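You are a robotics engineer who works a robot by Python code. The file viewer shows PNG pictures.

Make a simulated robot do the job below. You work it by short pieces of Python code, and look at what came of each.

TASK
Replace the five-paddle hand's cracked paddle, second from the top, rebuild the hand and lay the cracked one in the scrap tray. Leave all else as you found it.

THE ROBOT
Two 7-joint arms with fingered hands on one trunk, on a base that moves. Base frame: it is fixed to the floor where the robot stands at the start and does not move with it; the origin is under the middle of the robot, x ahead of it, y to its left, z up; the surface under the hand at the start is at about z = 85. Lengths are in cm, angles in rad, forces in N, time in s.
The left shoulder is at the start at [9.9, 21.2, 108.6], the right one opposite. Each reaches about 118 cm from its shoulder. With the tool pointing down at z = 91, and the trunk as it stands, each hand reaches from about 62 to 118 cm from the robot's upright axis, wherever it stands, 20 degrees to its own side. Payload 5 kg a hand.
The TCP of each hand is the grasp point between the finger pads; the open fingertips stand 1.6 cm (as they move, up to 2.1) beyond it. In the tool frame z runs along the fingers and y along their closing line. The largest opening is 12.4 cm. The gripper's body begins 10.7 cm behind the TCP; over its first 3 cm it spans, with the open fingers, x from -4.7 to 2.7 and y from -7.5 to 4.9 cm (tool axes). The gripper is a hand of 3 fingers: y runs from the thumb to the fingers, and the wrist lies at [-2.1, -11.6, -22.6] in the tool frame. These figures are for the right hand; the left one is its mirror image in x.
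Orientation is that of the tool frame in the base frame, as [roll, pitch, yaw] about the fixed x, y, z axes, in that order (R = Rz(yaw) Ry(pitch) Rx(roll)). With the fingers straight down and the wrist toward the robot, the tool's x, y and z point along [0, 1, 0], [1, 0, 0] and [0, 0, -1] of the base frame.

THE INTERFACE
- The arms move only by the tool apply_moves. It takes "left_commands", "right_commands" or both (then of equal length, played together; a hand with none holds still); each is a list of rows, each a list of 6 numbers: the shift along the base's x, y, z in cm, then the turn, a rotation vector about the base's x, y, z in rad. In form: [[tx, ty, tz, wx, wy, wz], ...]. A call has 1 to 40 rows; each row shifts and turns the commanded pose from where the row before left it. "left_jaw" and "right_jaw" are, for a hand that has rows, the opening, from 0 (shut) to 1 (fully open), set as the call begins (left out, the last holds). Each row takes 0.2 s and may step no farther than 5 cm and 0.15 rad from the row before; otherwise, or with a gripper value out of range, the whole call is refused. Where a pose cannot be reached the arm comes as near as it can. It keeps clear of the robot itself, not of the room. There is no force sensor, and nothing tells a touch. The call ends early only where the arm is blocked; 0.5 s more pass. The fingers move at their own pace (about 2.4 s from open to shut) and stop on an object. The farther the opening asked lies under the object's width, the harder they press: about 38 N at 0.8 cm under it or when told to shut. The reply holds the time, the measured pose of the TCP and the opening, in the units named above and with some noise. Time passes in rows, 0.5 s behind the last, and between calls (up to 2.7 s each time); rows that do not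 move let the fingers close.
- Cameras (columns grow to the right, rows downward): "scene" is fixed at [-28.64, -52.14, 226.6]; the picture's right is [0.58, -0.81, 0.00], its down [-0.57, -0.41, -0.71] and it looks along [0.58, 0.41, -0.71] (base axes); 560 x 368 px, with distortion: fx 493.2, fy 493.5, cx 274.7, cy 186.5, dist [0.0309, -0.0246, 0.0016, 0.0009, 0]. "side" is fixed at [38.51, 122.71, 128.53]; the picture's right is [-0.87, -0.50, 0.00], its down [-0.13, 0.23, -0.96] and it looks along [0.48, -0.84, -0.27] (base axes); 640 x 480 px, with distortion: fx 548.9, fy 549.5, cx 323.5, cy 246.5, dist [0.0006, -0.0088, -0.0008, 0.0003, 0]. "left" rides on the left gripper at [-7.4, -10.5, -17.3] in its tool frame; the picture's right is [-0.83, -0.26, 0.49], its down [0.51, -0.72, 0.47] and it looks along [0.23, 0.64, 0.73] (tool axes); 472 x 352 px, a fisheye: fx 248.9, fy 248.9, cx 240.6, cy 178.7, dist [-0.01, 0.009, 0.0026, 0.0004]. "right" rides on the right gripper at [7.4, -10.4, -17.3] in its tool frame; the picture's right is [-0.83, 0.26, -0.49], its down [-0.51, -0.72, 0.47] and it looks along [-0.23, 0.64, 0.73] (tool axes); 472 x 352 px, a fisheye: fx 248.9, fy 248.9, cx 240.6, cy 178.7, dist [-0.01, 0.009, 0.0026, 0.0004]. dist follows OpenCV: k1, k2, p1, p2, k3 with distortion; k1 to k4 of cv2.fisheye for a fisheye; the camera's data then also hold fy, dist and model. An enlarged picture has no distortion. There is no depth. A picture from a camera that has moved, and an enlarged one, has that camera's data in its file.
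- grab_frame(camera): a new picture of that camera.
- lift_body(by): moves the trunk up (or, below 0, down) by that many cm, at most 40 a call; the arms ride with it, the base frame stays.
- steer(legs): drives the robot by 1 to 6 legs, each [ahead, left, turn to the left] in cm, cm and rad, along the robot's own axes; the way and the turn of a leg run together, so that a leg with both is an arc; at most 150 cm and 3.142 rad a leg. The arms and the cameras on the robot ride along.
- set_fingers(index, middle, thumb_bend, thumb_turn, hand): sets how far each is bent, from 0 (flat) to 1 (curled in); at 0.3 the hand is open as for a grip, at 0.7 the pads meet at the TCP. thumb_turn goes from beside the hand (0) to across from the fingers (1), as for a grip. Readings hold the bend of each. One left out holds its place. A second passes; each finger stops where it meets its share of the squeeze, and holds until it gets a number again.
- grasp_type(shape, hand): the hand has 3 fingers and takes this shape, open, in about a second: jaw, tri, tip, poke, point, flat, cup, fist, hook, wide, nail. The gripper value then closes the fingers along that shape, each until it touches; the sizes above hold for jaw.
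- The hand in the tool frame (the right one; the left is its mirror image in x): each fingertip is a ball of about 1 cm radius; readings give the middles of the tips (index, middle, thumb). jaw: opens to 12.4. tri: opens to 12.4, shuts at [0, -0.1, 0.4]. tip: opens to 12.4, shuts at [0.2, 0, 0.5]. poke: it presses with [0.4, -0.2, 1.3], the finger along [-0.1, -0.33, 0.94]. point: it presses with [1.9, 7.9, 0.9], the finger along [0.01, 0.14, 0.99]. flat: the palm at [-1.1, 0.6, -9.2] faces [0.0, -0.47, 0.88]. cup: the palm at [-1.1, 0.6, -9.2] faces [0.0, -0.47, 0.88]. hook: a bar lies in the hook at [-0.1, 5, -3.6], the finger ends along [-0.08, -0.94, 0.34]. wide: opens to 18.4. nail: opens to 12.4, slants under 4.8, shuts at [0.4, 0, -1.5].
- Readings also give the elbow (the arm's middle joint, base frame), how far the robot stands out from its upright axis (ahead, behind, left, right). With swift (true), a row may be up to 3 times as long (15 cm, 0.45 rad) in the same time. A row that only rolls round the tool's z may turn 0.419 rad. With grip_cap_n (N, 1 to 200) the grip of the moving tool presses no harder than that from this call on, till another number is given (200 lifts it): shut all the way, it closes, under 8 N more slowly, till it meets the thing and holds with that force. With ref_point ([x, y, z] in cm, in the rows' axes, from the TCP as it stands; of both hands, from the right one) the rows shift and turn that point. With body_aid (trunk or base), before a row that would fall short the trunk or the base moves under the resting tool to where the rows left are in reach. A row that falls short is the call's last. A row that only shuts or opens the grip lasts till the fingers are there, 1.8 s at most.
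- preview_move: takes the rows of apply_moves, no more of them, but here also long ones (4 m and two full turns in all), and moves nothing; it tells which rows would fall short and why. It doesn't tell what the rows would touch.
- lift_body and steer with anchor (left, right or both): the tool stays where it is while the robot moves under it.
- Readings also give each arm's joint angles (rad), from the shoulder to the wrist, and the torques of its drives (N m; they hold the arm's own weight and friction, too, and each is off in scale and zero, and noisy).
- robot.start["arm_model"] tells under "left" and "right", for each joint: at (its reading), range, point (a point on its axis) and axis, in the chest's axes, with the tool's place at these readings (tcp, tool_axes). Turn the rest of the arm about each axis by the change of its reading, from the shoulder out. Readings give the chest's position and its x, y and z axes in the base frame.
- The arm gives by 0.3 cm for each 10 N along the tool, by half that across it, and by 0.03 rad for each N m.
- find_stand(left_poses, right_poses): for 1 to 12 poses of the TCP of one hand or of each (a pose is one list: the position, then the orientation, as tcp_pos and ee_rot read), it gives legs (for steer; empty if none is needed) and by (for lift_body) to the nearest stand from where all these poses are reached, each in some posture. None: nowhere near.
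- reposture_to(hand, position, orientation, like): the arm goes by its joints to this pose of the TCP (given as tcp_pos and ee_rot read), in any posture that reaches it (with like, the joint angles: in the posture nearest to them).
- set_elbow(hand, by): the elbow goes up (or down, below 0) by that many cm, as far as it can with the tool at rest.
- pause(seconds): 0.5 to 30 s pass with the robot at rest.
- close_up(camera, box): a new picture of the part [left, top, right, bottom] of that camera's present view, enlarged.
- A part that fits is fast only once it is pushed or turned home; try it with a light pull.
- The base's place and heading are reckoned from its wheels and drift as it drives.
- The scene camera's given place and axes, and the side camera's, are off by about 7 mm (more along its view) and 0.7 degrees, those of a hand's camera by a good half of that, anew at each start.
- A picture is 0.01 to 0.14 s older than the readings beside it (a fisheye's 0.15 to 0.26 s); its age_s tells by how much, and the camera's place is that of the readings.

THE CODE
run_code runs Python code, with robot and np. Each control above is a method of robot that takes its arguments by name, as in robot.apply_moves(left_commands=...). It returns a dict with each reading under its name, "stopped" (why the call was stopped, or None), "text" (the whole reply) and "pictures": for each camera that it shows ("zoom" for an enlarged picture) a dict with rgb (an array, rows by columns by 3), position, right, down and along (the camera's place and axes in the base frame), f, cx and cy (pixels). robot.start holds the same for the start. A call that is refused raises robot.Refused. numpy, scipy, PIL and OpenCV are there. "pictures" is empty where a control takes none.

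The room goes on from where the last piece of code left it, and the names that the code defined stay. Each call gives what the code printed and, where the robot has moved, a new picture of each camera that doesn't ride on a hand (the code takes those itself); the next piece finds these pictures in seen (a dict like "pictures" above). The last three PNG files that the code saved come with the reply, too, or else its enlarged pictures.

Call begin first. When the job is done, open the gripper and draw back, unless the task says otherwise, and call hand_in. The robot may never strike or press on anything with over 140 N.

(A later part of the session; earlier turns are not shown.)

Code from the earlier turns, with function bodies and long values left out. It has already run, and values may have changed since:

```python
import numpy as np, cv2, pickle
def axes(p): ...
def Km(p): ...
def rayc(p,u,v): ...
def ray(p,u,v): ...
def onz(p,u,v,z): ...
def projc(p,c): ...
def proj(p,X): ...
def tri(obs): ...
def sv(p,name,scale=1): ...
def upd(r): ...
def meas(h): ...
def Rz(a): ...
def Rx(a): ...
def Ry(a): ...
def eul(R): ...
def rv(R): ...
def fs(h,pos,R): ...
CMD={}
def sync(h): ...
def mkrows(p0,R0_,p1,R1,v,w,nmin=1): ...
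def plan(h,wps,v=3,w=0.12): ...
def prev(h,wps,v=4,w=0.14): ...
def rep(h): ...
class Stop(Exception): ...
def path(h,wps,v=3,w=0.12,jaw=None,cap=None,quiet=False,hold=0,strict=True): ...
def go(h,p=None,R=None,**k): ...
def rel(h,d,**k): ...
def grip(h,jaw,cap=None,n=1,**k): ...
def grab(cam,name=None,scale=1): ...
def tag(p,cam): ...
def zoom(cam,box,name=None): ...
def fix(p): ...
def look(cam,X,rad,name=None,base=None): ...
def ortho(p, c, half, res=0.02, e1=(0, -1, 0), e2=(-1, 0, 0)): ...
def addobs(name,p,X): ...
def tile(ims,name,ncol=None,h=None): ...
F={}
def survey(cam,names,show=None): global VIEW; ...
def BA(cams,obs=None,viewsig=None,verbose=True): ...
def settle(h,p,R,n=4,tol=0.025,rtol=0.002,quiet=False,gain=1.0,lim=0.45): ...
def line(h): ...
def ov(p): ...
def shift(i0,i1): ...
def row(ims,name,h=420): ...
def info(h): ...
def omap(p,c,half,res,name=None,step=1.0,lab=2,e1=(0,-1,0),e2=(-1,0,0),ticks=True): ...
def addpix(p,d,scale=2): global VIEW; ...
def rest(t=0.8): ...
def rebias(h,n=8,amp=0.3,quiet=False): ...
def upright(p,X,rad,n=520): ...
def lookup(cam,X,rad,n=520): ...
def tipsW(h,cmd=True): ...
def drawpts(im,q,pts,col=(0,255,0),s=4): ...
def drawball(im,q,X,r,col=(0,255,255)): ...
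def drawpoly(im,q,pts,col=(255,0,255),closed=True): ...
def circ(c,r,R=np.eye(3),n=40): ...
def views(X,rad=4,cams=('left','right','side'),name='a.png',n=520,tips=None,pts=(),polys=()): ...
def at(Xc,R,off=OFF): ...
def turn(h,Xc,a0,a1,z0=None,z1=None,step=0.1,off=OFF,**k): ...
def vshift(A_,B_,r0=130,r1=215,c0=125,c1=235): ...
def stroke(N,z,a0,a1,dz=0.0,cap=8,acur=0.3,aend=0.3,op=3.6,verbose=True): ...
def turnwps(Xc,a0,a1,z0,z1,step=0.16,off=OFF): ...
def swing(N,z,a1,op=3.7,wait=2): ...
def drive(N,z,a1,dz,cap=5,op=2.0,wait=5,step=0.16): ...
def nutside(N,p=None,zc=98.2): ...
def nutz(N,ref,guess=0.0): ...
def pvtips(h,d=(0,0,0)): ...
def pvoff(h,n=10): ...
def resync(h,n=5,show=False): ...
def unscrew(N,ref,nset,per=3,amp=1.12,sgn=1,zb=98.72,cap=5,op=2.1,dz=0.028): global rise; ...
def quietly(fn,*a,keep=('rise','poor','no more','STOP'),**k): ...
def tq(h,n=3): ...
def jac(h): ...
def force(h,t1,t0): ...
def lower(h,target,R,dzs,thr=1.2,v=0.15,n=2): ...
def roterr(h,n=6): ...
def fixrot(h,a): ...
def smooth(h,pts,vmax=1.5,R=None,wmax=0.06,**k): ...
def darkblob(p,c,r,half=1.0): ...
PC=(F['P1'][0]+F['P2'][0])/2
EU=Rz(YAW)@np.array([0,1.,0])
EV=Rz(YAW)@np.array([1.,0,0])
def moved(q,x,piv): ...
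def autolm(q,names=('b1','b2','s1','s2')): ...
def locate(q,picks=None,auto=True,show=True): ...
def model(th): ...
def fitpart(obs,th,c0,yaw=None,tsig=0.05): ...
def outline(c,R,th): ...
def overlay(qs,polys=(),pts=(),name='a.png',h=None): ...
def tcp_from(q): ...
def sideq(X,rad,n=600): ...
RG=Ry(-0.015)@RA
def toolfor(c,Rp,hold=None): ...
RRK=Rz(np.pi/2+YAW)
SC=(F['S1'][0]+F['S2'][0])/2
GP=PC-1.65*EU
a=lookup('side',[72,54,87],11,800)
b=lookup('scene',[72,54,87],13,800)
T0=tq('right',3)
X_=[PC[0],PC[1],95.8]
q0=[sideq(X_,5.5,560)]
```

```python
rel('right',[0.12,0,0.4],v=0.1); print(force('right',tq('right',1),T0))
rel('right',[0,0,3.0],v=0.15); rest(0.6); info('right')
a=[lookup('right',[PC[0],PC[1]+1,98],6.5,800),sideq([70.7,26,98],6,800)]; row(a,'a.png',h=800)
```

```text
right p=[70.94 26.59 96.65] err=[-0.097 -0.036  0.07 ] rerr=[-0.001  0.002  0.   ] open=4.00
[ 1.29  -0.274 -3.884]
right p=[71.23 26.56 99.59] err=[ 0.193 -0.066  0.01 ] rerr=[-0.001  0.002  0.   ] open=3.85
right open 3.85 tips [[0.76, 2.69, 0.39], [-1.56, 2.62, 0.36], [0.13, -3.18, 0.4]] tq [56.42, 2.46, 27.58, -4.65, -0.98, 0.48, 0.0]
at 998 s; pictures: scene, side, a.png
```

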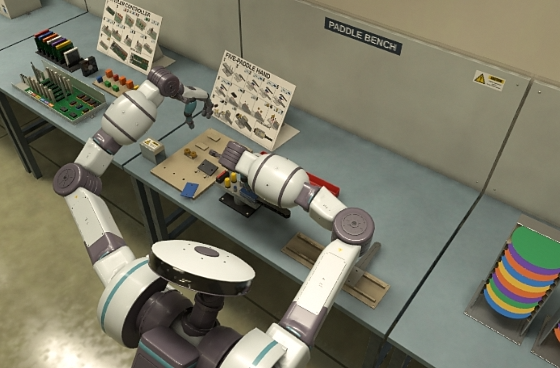

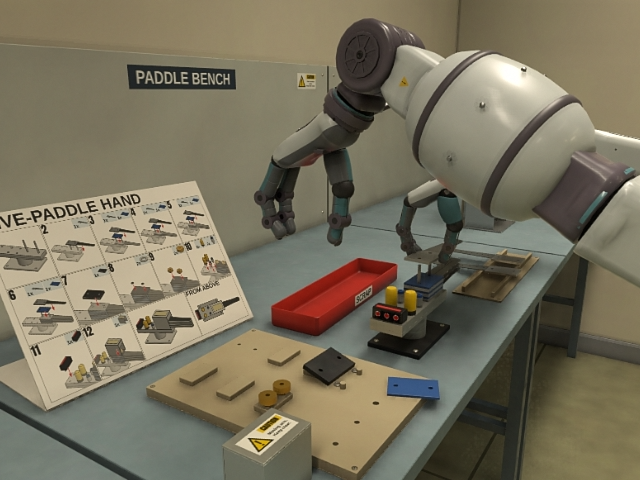

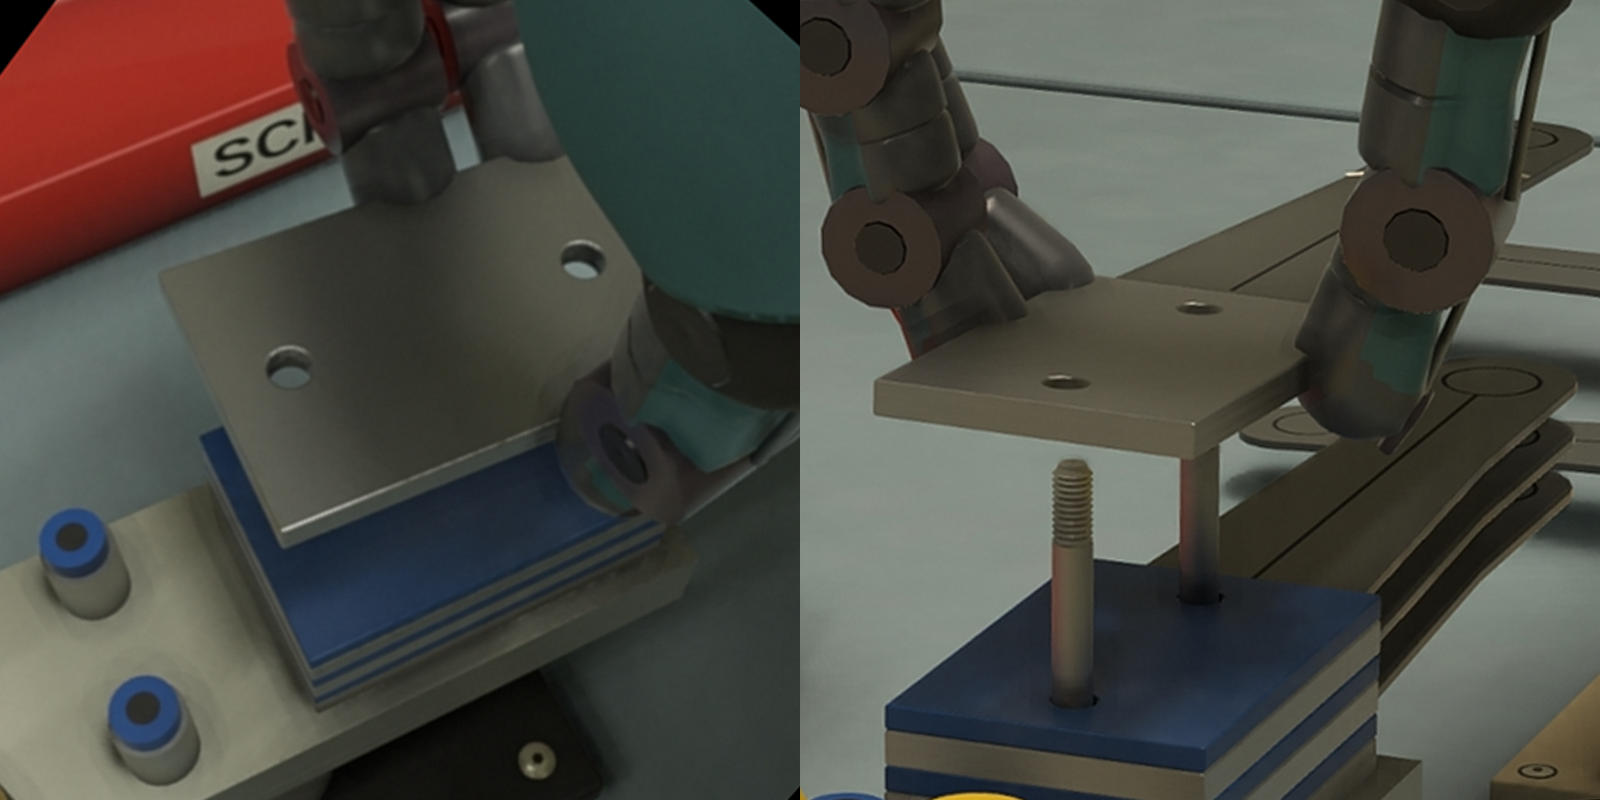

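```python
qr=locate(a[0]); cT,RT=fitpart([(qr,dict(A=(159,272),D=(281,531),H1=(289,366),H2=(583,260))),(a[1],dict(A=(74,380),a=(74,414),D=(394,420),d=(394,458),H1=(266,382),H2=(399,309)))],0.52,[PC[0],PC[1],99.4])
t,R_=tcp_from(qr); print('tcp by landmarks',t,'cmd',CMD['right'][0]); HOLD=(CMD['right'][1].T@(cT-CMD['right'][0]),CMD['right'][1].T@RT); print(HOLD[0])
cK2=SC+19*EU-1.42*EV; cK2[2]=87.2
pK2,RK2=toolfor(cK2,RRK@Rx(0.035)); print(pK2)
print(prev('right',[([71,26.6,102],None),(pK2+[0,0,13],RK2),(pK2,None)],v=20,w=1))
smooth('right',[[71.04,26.6,102]]); smooth('right',[pK2+[0,0,13]],vmax=2.2,R=RK2,wmax=0.11); resync('right',5,True)
smooth('right',[pK2+[0,0,0.8]],vmax=1.5); info('right')
print(lower('right',pK2,RK2,(0.4,0.2,0.05,-0.1,-0.25,-0.4),thr=2.0))
q=[lookup('right',cK2,6,520),lookup('side',cK2+[2,0,0],8,520),lookup('scene',cK2+[2,0,0],8,520)]
row(q,'a.png',h=520)
```

```text
right camera shift [-0.222 -0.073 -0.016] [-0.215 -0.157 -0.285] {'b1': [0.01, -0.01], 'b2': [-0.0, 0.01]}
part centre [70.936 28.267 99.492] rot (mrad) [ 50.16  -12.677 -20.312] resid [0.   0.02 0.02 0.02 0.02 0.01 0.02 0.02 0.01 0.02]
   H1 underside [71.101 30.835 99.102] from post tip [0.111 0.064 0.684]
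   H2 underside [70.785 25.751 98.843] from post tip [0.003 0.074 0.434]
tcp by landmarks [71.05  26.577 99.572] cmd [71.037 26.626 99.58 ]
[ 1.636 -0.171  0.087]
[65.937  0.263 87.312]
every row is in reach
right fingertips at the last pose, as now bent (base frame): [[65.2, 2.9, 86.8], [67.6, 2.9, 87.0], [65.8, -3.0, 86.9]]
right p=[ 71.2   26.44 102.13] err=[ 0.16 -0.16  0.13] rerr=[-0.001  0.003  0.001] open=3.89
right p=[ 65.93   0.12 100.3 ] err=[-0.007 -0.143 -0.012] rerr=[-0.002 -0.    -0.002] open=3.80
resync right [-0.006 -0.109 -0.07 ]
right p=[65.99  0.17 88.15] err=[ 0.053 -0.093  0.038] rerr=[-0.002 -0.    -0.002] open=3.80
right open 3.8 tips [[0.76, 2.69, 0.39], [-1.6, 2.8, 0.43], [0.04, -3.14, 0.29]] tq [54.62, 2.3, 27.35, 1.19, 0.51, 1.42, 0.17]
dz 0.4 F [-0.519 -0.069  1.204] meas z 88.01
dz 0.2 F [ 0.074 -0.592  1.204] meas z 87.71
dz 0.05 F [-0.133 -0.579  1.818] meas z 87.55
dz -0.1 F [-0.385 -0.495  1.781] meas z 87.36
dz -0.25 F [0.399 0.115 7.024] meas z 87.27
-0.25
at 1016 s; pictures: scene, side, a.png
```

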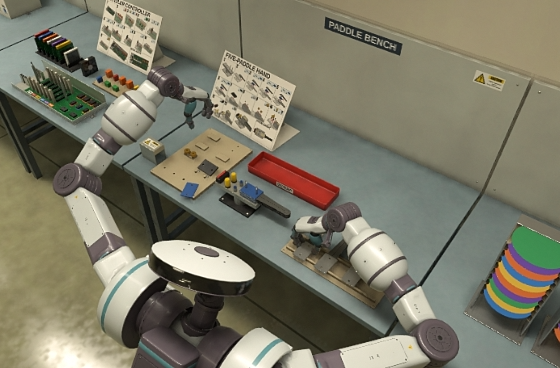

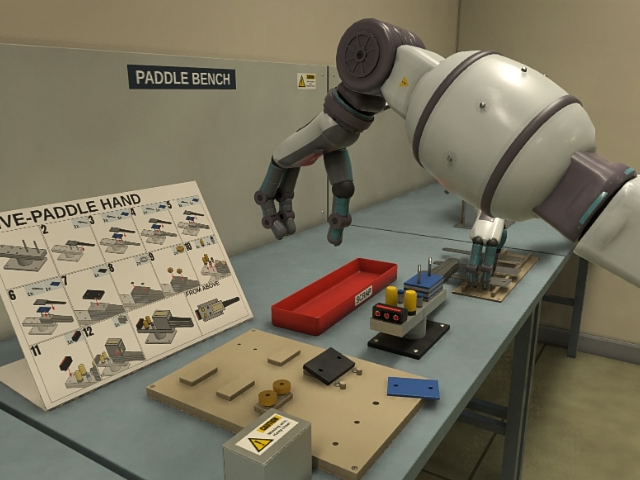

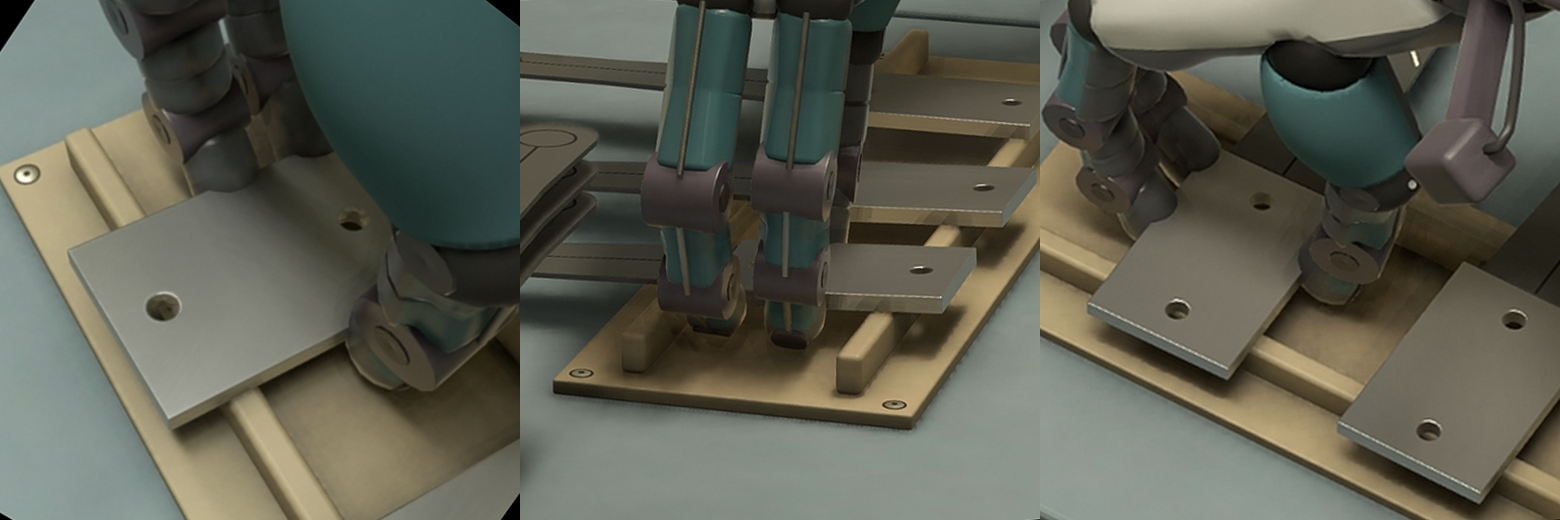

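```python
go('right',pK2+[0,0,-0.12],RK2,v=0.15); CRK=CMD['right']; grip('right',5.9/12.4,n=6); rest(0.5)
rel('right',[0,0,3],v=0.6); 
RS=Rz(np.pi/2)@RG
pS=SC+0.3*EV; pS[2]=87.33; pS[1]+=0.08
smooth('right',[CMD['right'][0]+[0,0,3],pS+[0,0,6]],vmax=2,R=RS); resync('right',10,True)
go('right',pS+[0,0,2.2],RS,v=1); rest()
q=lookup('right',SC,6,700); 
im=q['rgb'].copy()
for pl in outline(SC,RRK,0.52): drawpoly(im,q,pl)
for T in tipsW('right'): drawball(im,q,T,1.0)
row([im,lookup('scene',SC+[2,0,0],8,700)],'a.png',h=700)
```

```text
right p=[65.89  0.15 87.3 ] err=[-0.047 -0.113  0.108] rerr=[-0.002 -0.    -0.002] open=3.65
right p=[65.9   0.15 87.31] err=[-0.037 -0.113  0.118] rerr=[-0.002 -0.    -0.002] open=5.82
right p=[65.86  0.45 90.27] err=[-0.077  0.187  0.078] rerr=[-0.002 -0.001 -0.002] open=5.82
right p=[ 65.11 -18.85  93.35] err=[-0.11  -0.002  0.02 ] rerr=[-0.     0.    -0.001] open=5.82
resync right [-0.03   0.017  0.077]
right p=[ 65.23 -18.91  89.51] err=[ 0.01  -0.062 -0.02 ] rerr=[-0.002  0.002 -0.001] open=5.82
at 1027 s; pictures: scene, side, a.png
```

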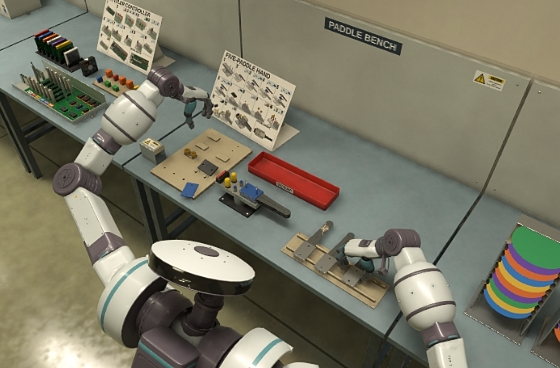

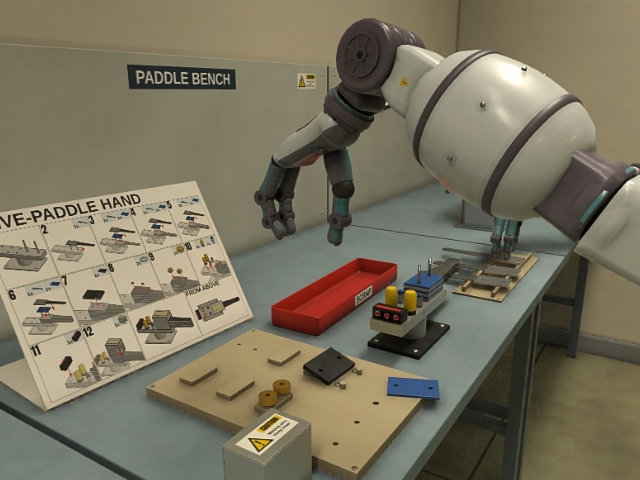

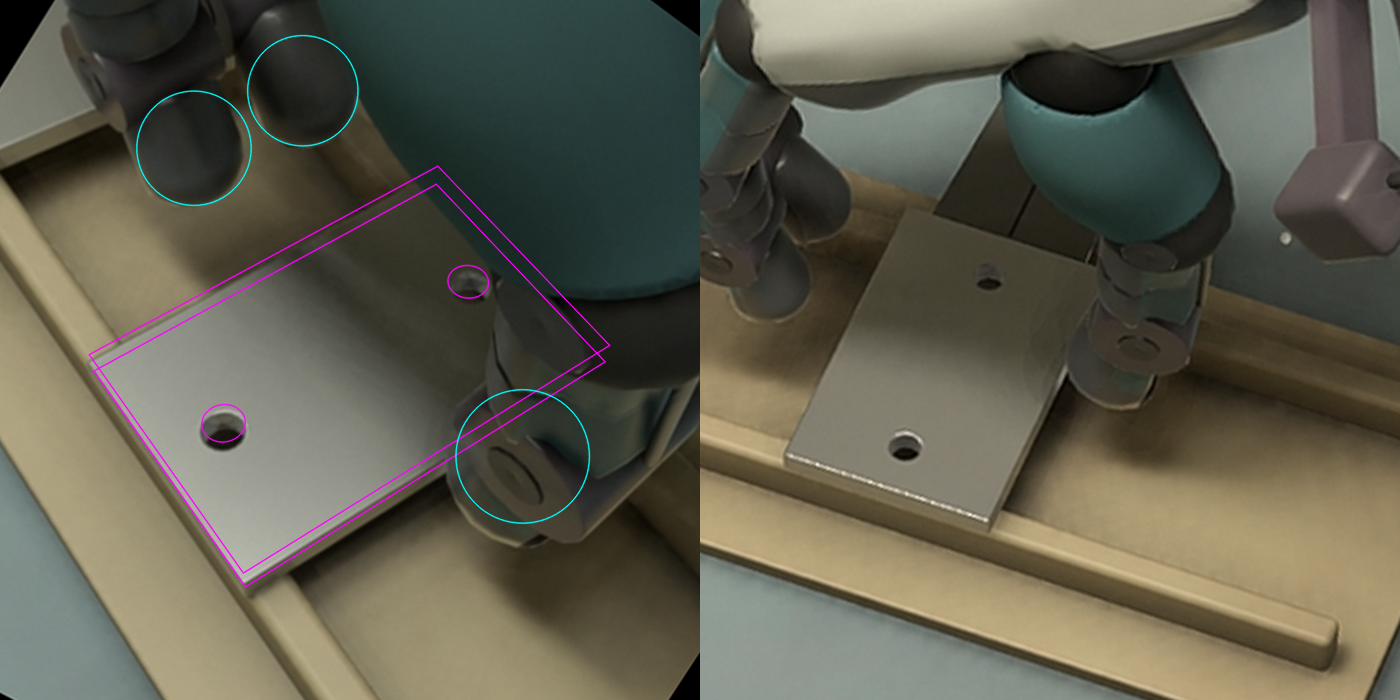

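```python
pS[2]=87.27; pS[1]-=0.05
T0=tq('right',2); go('right',pS,RS,v=0.4); print(force('right',tq('right',2),T0))
grip('right',0,cap=10,n=8); print(force('right',tq('right',2),T0)); info('right')
a=lookup('right',SC,6,520)
go('right',pS-1.4*EV+[0,0,0.03],RS,v=0.15); print(force('right',tq('right',2),T0)); info('right')
b=lookup('right',SC-1.4*EV,6,520)
grip('right',5.9/12.4,n=6); rest(0.5); resync('right',10,True)
pS2=pS+0.0*EV; pS2[2]=87.2
go('right',pS2+[0,0,0.07],RS,v=0.3); rest(0.6)
c_=lookup('right',SC-1.4*EV,6,520); row([a,b,c_,lookup('scene',SC,8,520)],'a.png',h=470)
```

```text
right p=[ 65.26 -18.85  87.1 ] err=[ 0.04   0.048 -0.17 ] rerr=[-0.002  0.    -0.001] open=5.82
[-0.079  0.453 -0.684]
right p=[ 65.25 -18.83  87.09] err=[ 0.03   0.068 -0.18 ] rerr=[-0.002  0.    -0.001] open=4.61
[ 0.214  0.192 -1.762]
right open 4.61 tips [[0.88, 3.05, 0.45], [-1.48, 3.19, 0.39], [-0.03, -3.46, 0.26]] tq [44.01, 5.89, 26.95, 0.28, 0.84, 0.97, 0.13]
right p=[ 63.95 -18.83  87.17] err=[ 0.129  0.009 -0.13 ] rerr=[-0.002  0.    -0.001] open=4.39
[-0.299  0.05  -1.741]
right open 4.39 tips [[0.79, 3.07, 0.52], [-1.48, 3.24, 0.5], [0.14, -3.45, 0.43]] tq [43.52, 5.51, 27.37, -0.61, 0.93, 1.05, -0.06]
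right p=[ 63.94 -18.83  87.22] err=[ 0.119  0.009 -0.08 ] rerr=[-0.002  0.    -0.001] open=5.82
resync right [ 0.046  0.101 -0.05 ]
right p=[ 65.26 -18.87  87.15] err=[ 0.04   0.028 -0.12 ] rerr=[-0.002  0.002 -0.001] open=5.88
at 1042 s; pictures: scene, side, a.png
```

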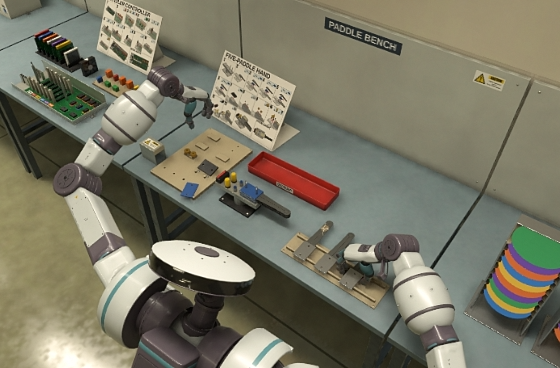

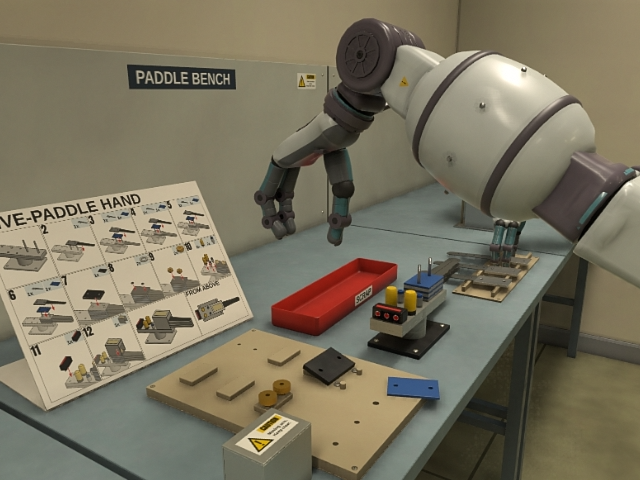

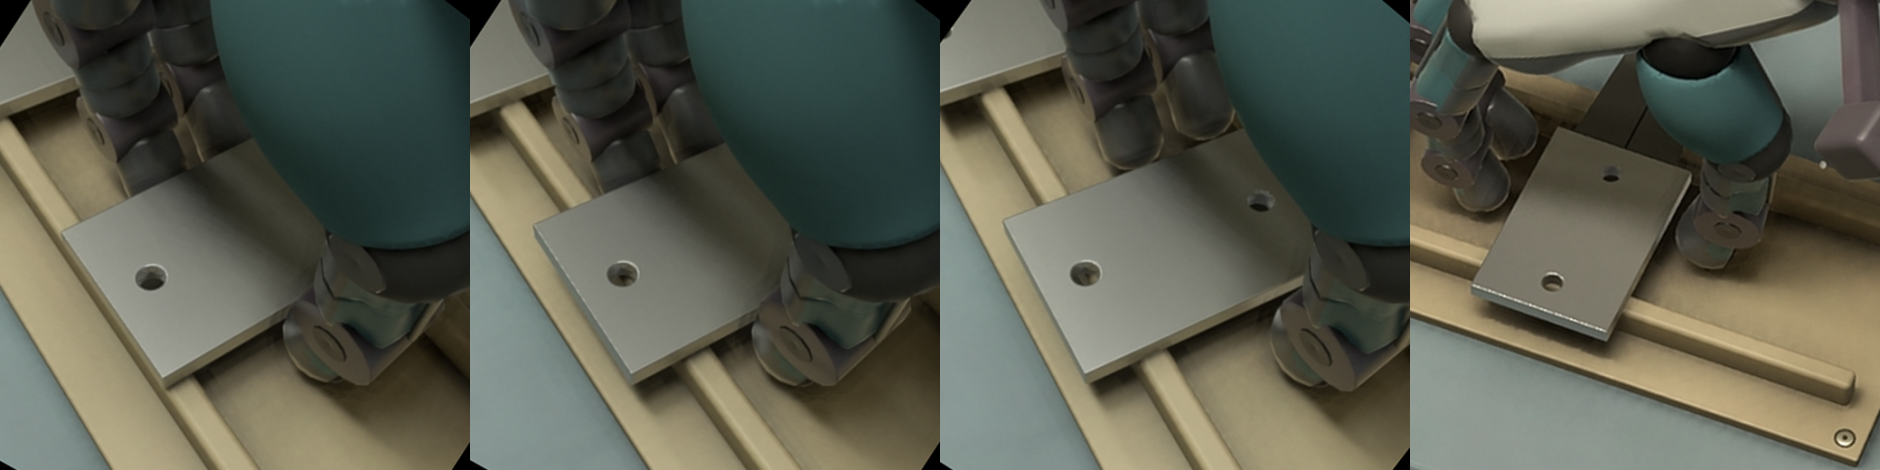

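```python
RS2=Ry(0.03)@RS; pS2=pS+[-0.03,0,0]; pS2[2]=87.18
go('right',pS2,RS2,v=0.3); T0=tq('right',2)
grip('right',0,cap=12,n=8); info('right')
OB=[150,185,275,300]
a=zoom('right',OB)
rel('right',[0,0,1.2],v=0.15); print(force('right',tq('right',2),T0)); info('right')
b=zoom('right',OB); row([a,b,lookup('side',SC+[3,0,1],9,520)],'a.png',h=470)
```

```text
right p=[ 65.16 -18.81  87.08] err=[-0.03   0.088 -0.1  ] rerr=[-0.001 -0.003  0.001] open=5.89
right p=[ 65.14 -18.85  87.08] err=[-0.05   0.048 -0.1  ] rerr=[-0.003 -0.002  0.002] open=4.54
right open 4.54 tips [[0.84, 3.09, 0.51], [-1.55, 3.03, 0.43], [0.05, -3.54, 0.28]] tq [42.67, 4.88, 25.13, -0.32, 0.86, 0.83, 0.13]
right p=[ 65.28 -18.97  88.3 ] err=[ 0.09  -0.072 -0.08 ] rerr=[-0.003 -0.002 -0.001] open=4.55
[-0.752  0.257 -2.496]
right open 4.55 tips [[0.84, 3.09, 0.51], [-1.55, 3.03, 0.43], [0.05, -3.54, 0.28]] tq [46.93, 5.99, 26.87, 1.15, 0.93, 1.02, 0.07]
at 1049 s; pictures: scene, side, a.png
```

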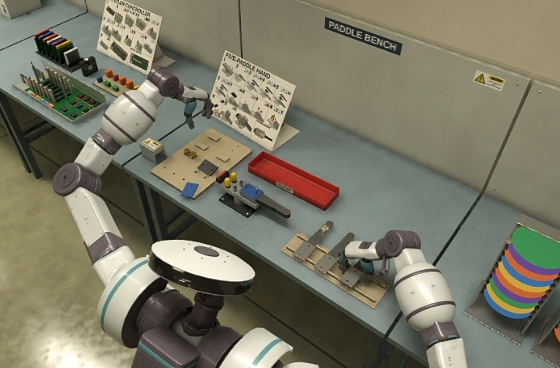

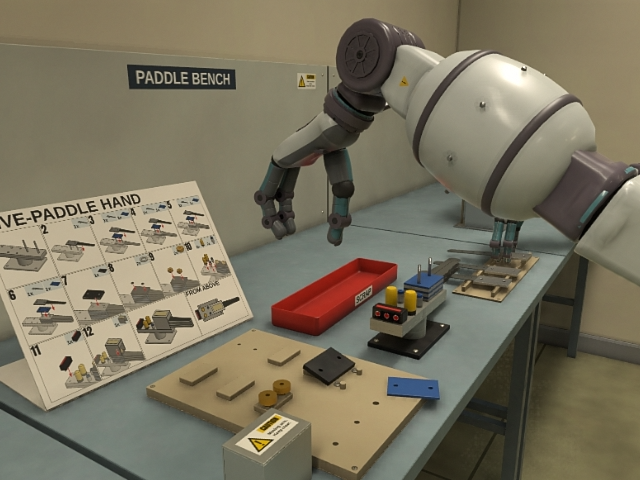

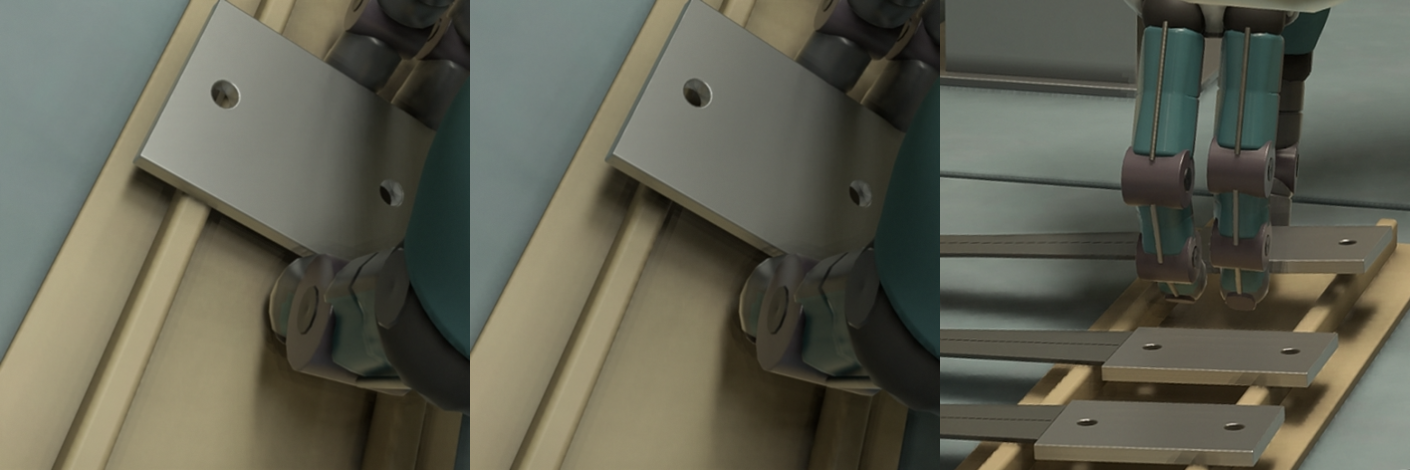

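```python
RI=Rx(-0.02)@RG
pI=np.array([GP[0]+0.15,GP[1]-0.03,100.2])
smooth('right',[pS2+[0,0,9]],vmax=1.5)
smooth('right',[[68,5,102.5],pI+[0,0,2]],vmax=2.2,R=[Rz(np.pi/4)@RG,RI],wmax=0.1); resync('right',10,True)
go('right',pI,RI,v=0.5); rest(0.7); info('right')
a=[lookup('right',[PC[0],PC[1]+1,98],6.5,900),sideq([70.7,27,98],5.5,900)]; row(a,'a.png',h=900)
```

```text
right p=[ 65.22 -18.93  96.13] err=[ 0.03  -0.032 -0.05 ] rerr=[-0.002 -0.005 -0.003] open=4.51
right p=[ 71.    26.62 102.09] err=[ 0.033  0.074 -0.11 ] rerr=[-0.002  0.002  0.   ] open=4.50
resync right [-0.073 -0.044 -0.017]
right p=[ 71.07  26.56 100.25] err=[0.103 0.014 0.05 ] rerr=[0. 0. 0.] open=4.50
right open 4.5 tips [[0.82, 3.09, 0.57], [-1.51, 3.16, 0.33], [0.15, -3.47, 0.32]] tq [59.19, 2.57, 27.05, -7.36, -0.77, 0.13, 0.18]
at 1060 s; pictures: scene, side, a.png
```

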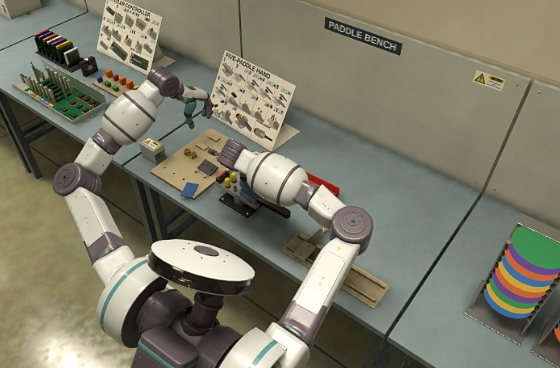

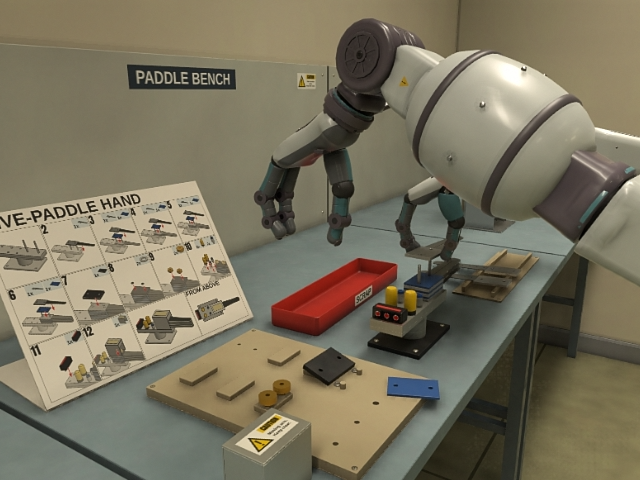

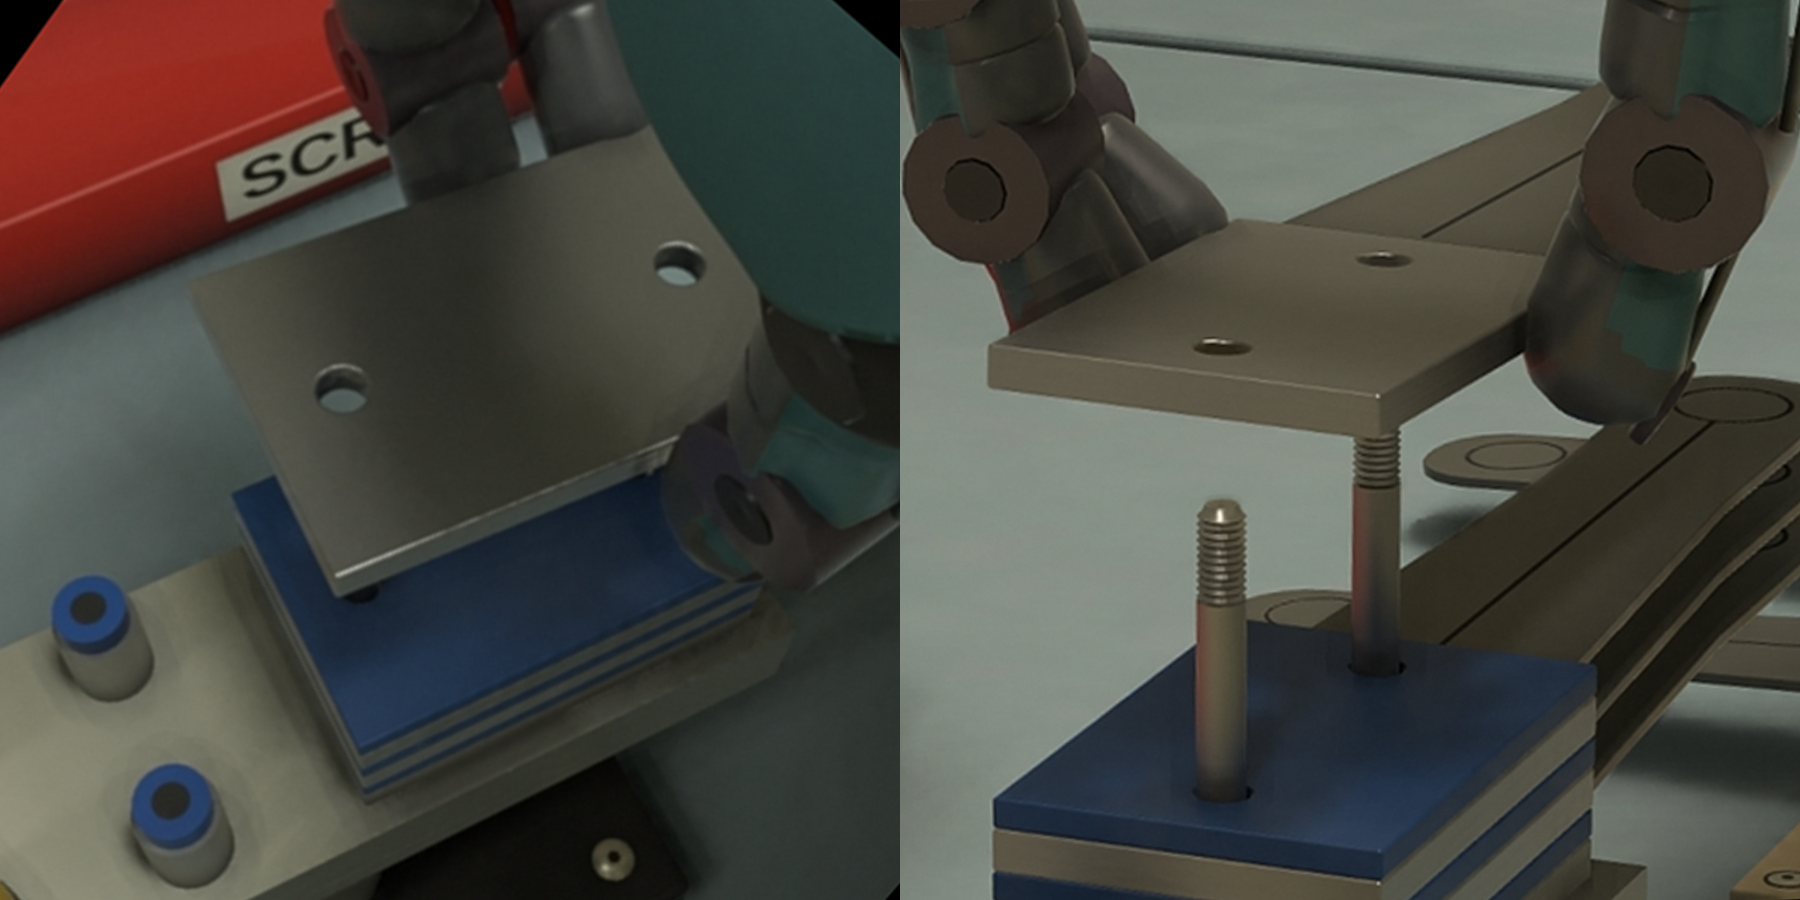

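```python
qr=locate(a[0],dict(s2=(615,857))); cT,RT=fitpart([(qr,dict(A=(191,282),D=(334,577),d=(340,598),H1=(341,387),H2=(680,263))),(a[1],dict(A=(89,345),a=(88,386),D=(479,395),d=(479,438),H1=(322,347),H2=(483,260),B=(333,218)))],0.52,[PC[0],PC[1],100.2])
t,R_=tcp_from(qr); print('tcp by landmarks',t,'cmd',CMD['right'][0]); HOLD=(CMD['right'][1].T@(cT-CMD['right'][0]),CMD['right'][1].T@RT); print(HOLD[0])
RP=Rz(np.arctan2(-(F['P1'][0]-F['P2'][0])[0],(F['P1'][0]-F['P2'][0])[1])); print(rv(RP))
cG=np.array([PC[0],PC[1],98.41+0.52+0.25]); pG,RGo=toolfor(cG,RP); print(pG,rv(RGo@CMD['right'][1].T))
go('right',pG+[0,0,0.6],RGo,v=0.3,w=0.02); go('right',pG,RGo,v=0.2); rest(0.7)
a=[lookup('right',[PC[0],PC[1]+1,98],6.5,900),sideq([70.7,27,98],5.5,900)]
qr=locate(a[0]); overlay([qr,a[1]],outline(cG,RP,0.52))
```

```text
right camera shift [-0.098  0.03  -0.082] [ 1.129 -2.036  0.07 ] {'b1': [0.0, -0.01], 'b2': [0.0, 0.01], 's2': [-0.01, -0.0]}
part centre [ 70.855  28.183 100.189] rot (mrad) [ 48.031 -13.973 -15.42 ] resid [0.04 0.04 0.05 0.03 0.01 0.02 0.03 0.01 0.01 0.01 0.01 0.01]
   H1 underside [71.008 30.751 99.794] from post tip [ 0.018 -0.02   1.376]
   H2 underside [70.717 25.665 99.545] from post tip [-0.065 -0.012  1.136]
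tcp by landmarks [ 70.964  26.494 100.146] cmd [ 70.967  26.546 100.2  ]
[ 1.631 -0.18  -0.023]
[ 0.     0.    -0.041]
[71.025 26.591 99.268] [-0.048  0.014  0.017]
right p=[71.21 26.6  99.71] err=[ 0.185  0.009 -0.158] rerr=[ 0.004 -0.    -0.002] open=4.50
right p=[70.99 26.57 99.2 ] err=[-0.035 -0.021 -0.068] rerr=[ 0.004 -0.    -0.002] open=4.45
right camera shift [-0.098  0.003  0.037] [ 0.132 -0.408 -0.619] {'b1': [0.0, -0.01], 'b2': [-0.0, 0.01]}
at 1062 s; pictures: scene, side, a.png
```

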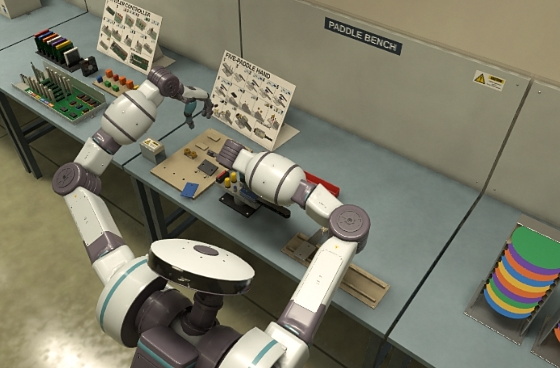

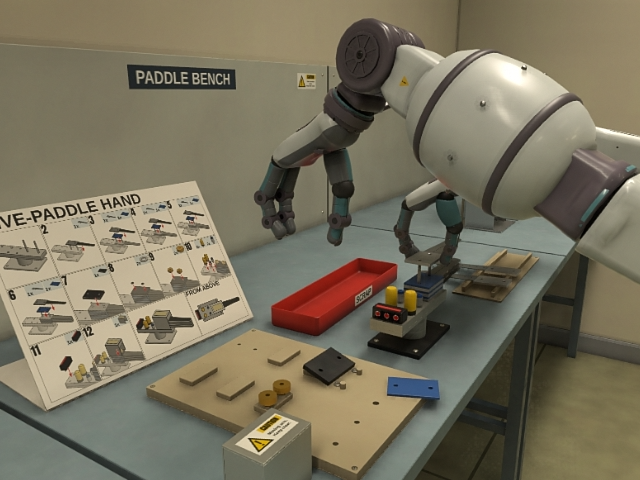

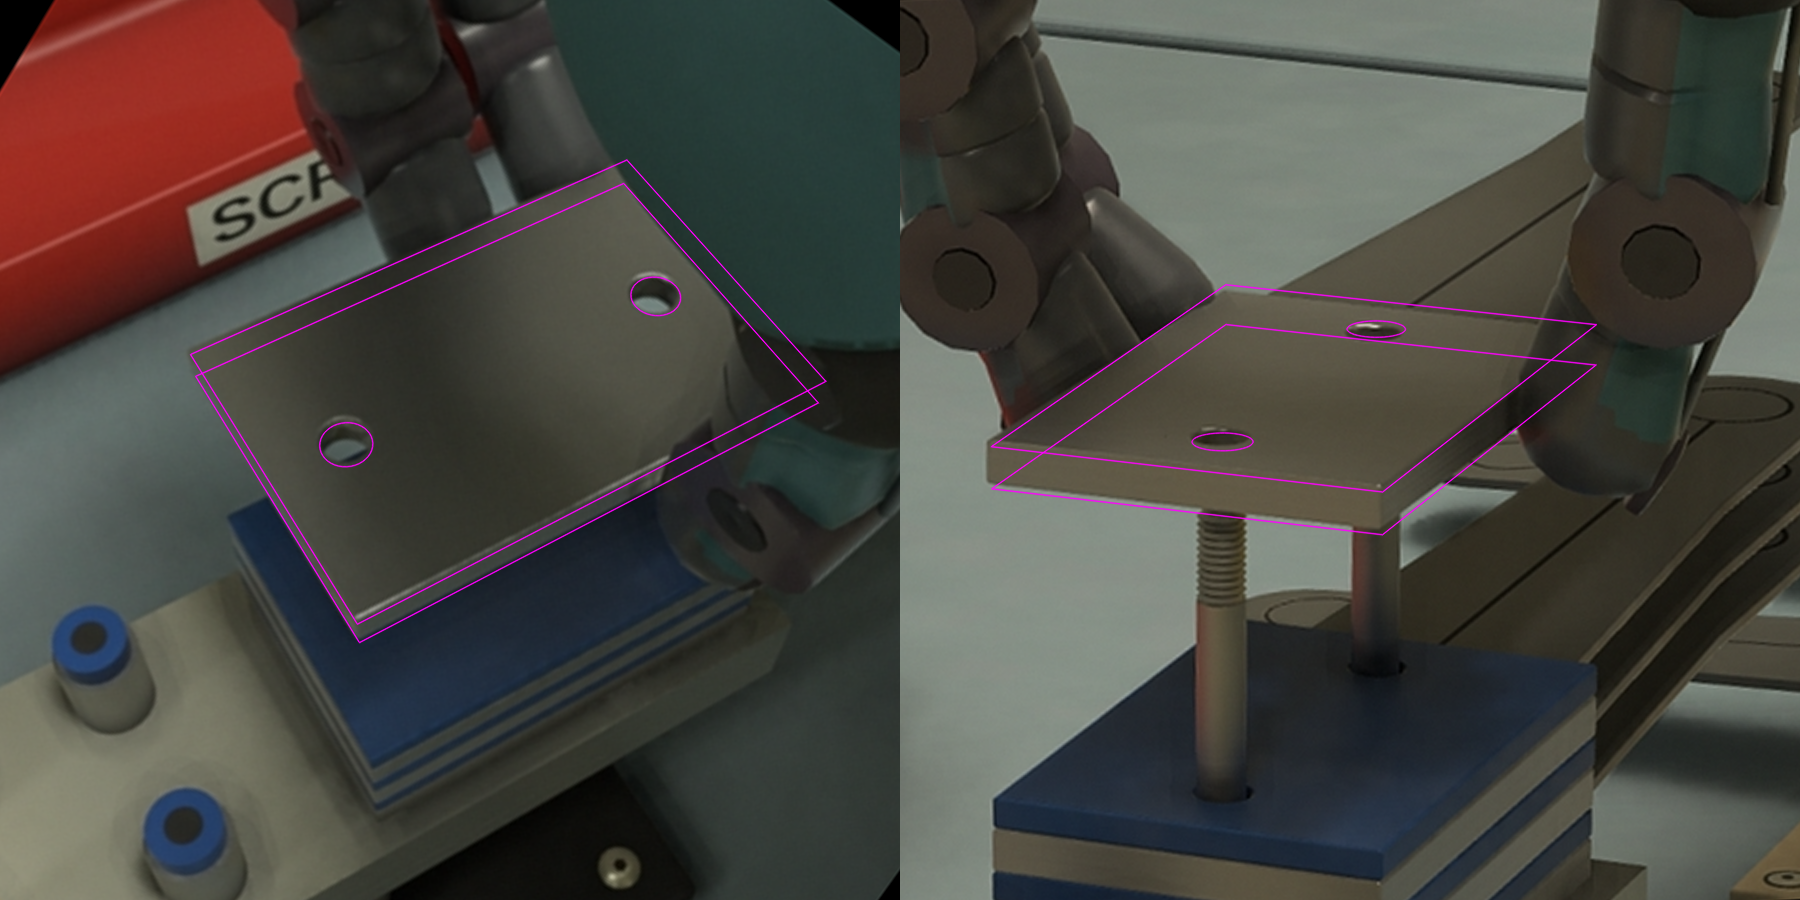

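```python
r_=lower('right',pG,RGo,(-0.25,-0.45,-0.7,-1.0,-1.4),thr=3.0,v=0.1,n=1); print(r_); info('right')
a=[lookup('right',[PC[0],PC[1]+1,97.5],6,600),sideq([70.7,27,97.5],5.5,600)]; row(a,'a.png',h=600)
```

```text
dz -0.25 F [-0.375  0.189  0.305] meas z 99.02
dz -0.45 F [ 0.153 -0.257  1.096] meas z 98.68
dz -0.7 F [ 0.638 -0.102 -0.644] meas z 98.53
dz -1.0 F [ 0.707 -0.007 -0.427] meas z 98.2
dz -1.4 F [ 1.362  0.413 -1.946] meas z 97.8
None
right open 4.36 tips [[0.82, 3.09, 0.57], [-1.5, 3.1, 0.55], [0.15, -3.39, 0.43]] tq [59.48, 2.98, 27.36, -5.32, -0.96, 0.12, 0.03]
at 1069 s; pictures: scene, side, a.png
```

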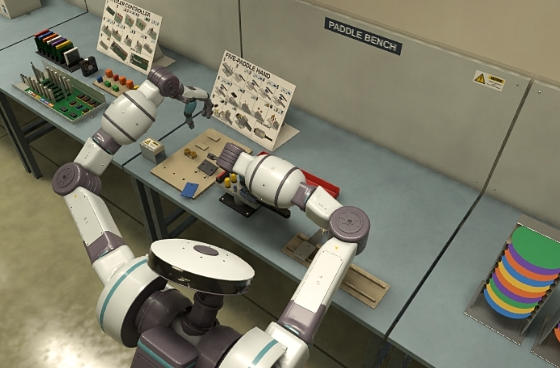

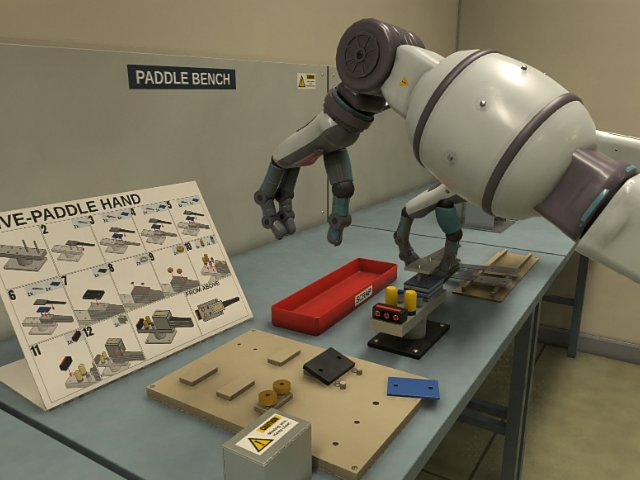

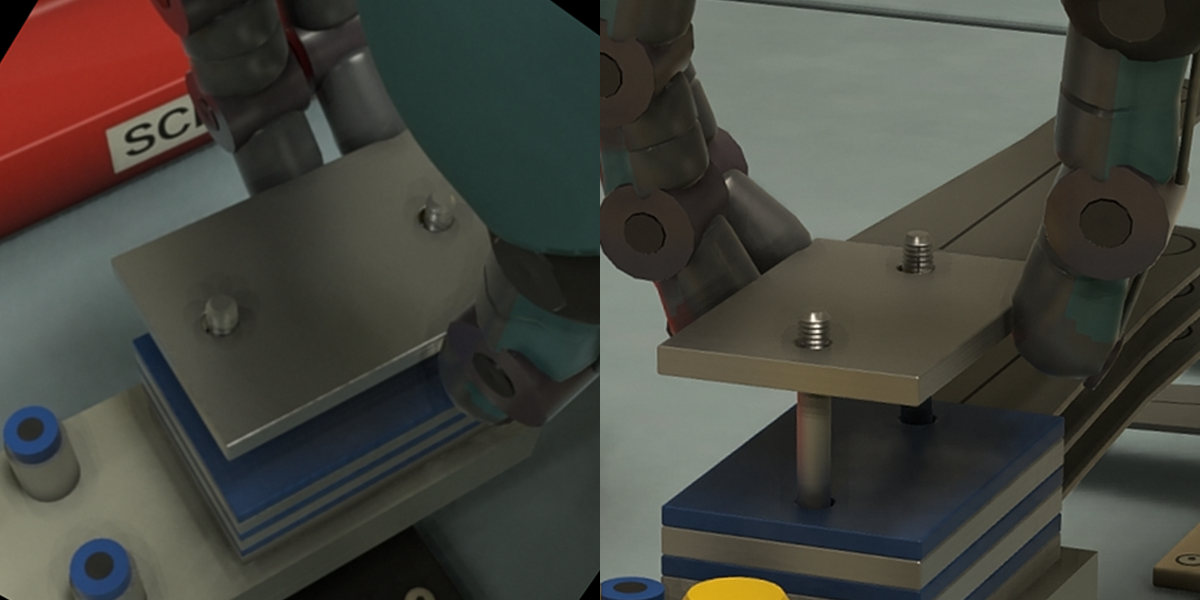

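```python
r_=lower('right',pG,RGo,(-2.2,-3.0,-3.3,-3.5,-3.7,-3.85),thr=3.0,v=0.15,n=1); print(r_); info('right')
b=sideq([70.7,27,95.5],5.5,600)
grip('right',5.9/12.4,n=6); rest(0.5)
rel('right',[0,0,5],v=0.8); rest(0.5)
a=[lookup('right',[PC[0],PC[1]+1,95.5],6,600),sideq([70.7,24,95.5],7,600)]; row([b]+a,'a.png',h=600)
```

```text
dz -2.2 F [-1.124  0.309  1.342] meas z 97.1
dz -3.0 F [ 1.383 -0.716 -1.503] meas z 96.33
dz -3.3 F [ 1.184 -0.053 -1.755] meas z 96.08
dz -3.5 F [0.78  1.091 0.51 ] meas z 95.87
dz -3.7 F [ 0.614 -0.112  0.1  ] meas z 95.64
dz -3.85 F [0.684 0.2   0.608] meas z 95.46
None
right open 4.34 tips [[0.82, 3.09, 0.57], [-1.5, 3.11, 0.46], [0.0, -3.38, 0.22]] tq [57.82, 2.07, 25.91, -5.09, -0.99, 0.22, 0.08]
right p=[71.14 26.61 95.46] err=[0.115 0.019 0.042] rerr=[ 0.003 -0.    -0.002] open=5.92
right p=[ 71.06  26.67 100.54] err=[0.035 0.079 0.122] rerr=[0.003 0.001 0.   ] open=5.92
at 1084 s; pictures: scene, side, a.png
```

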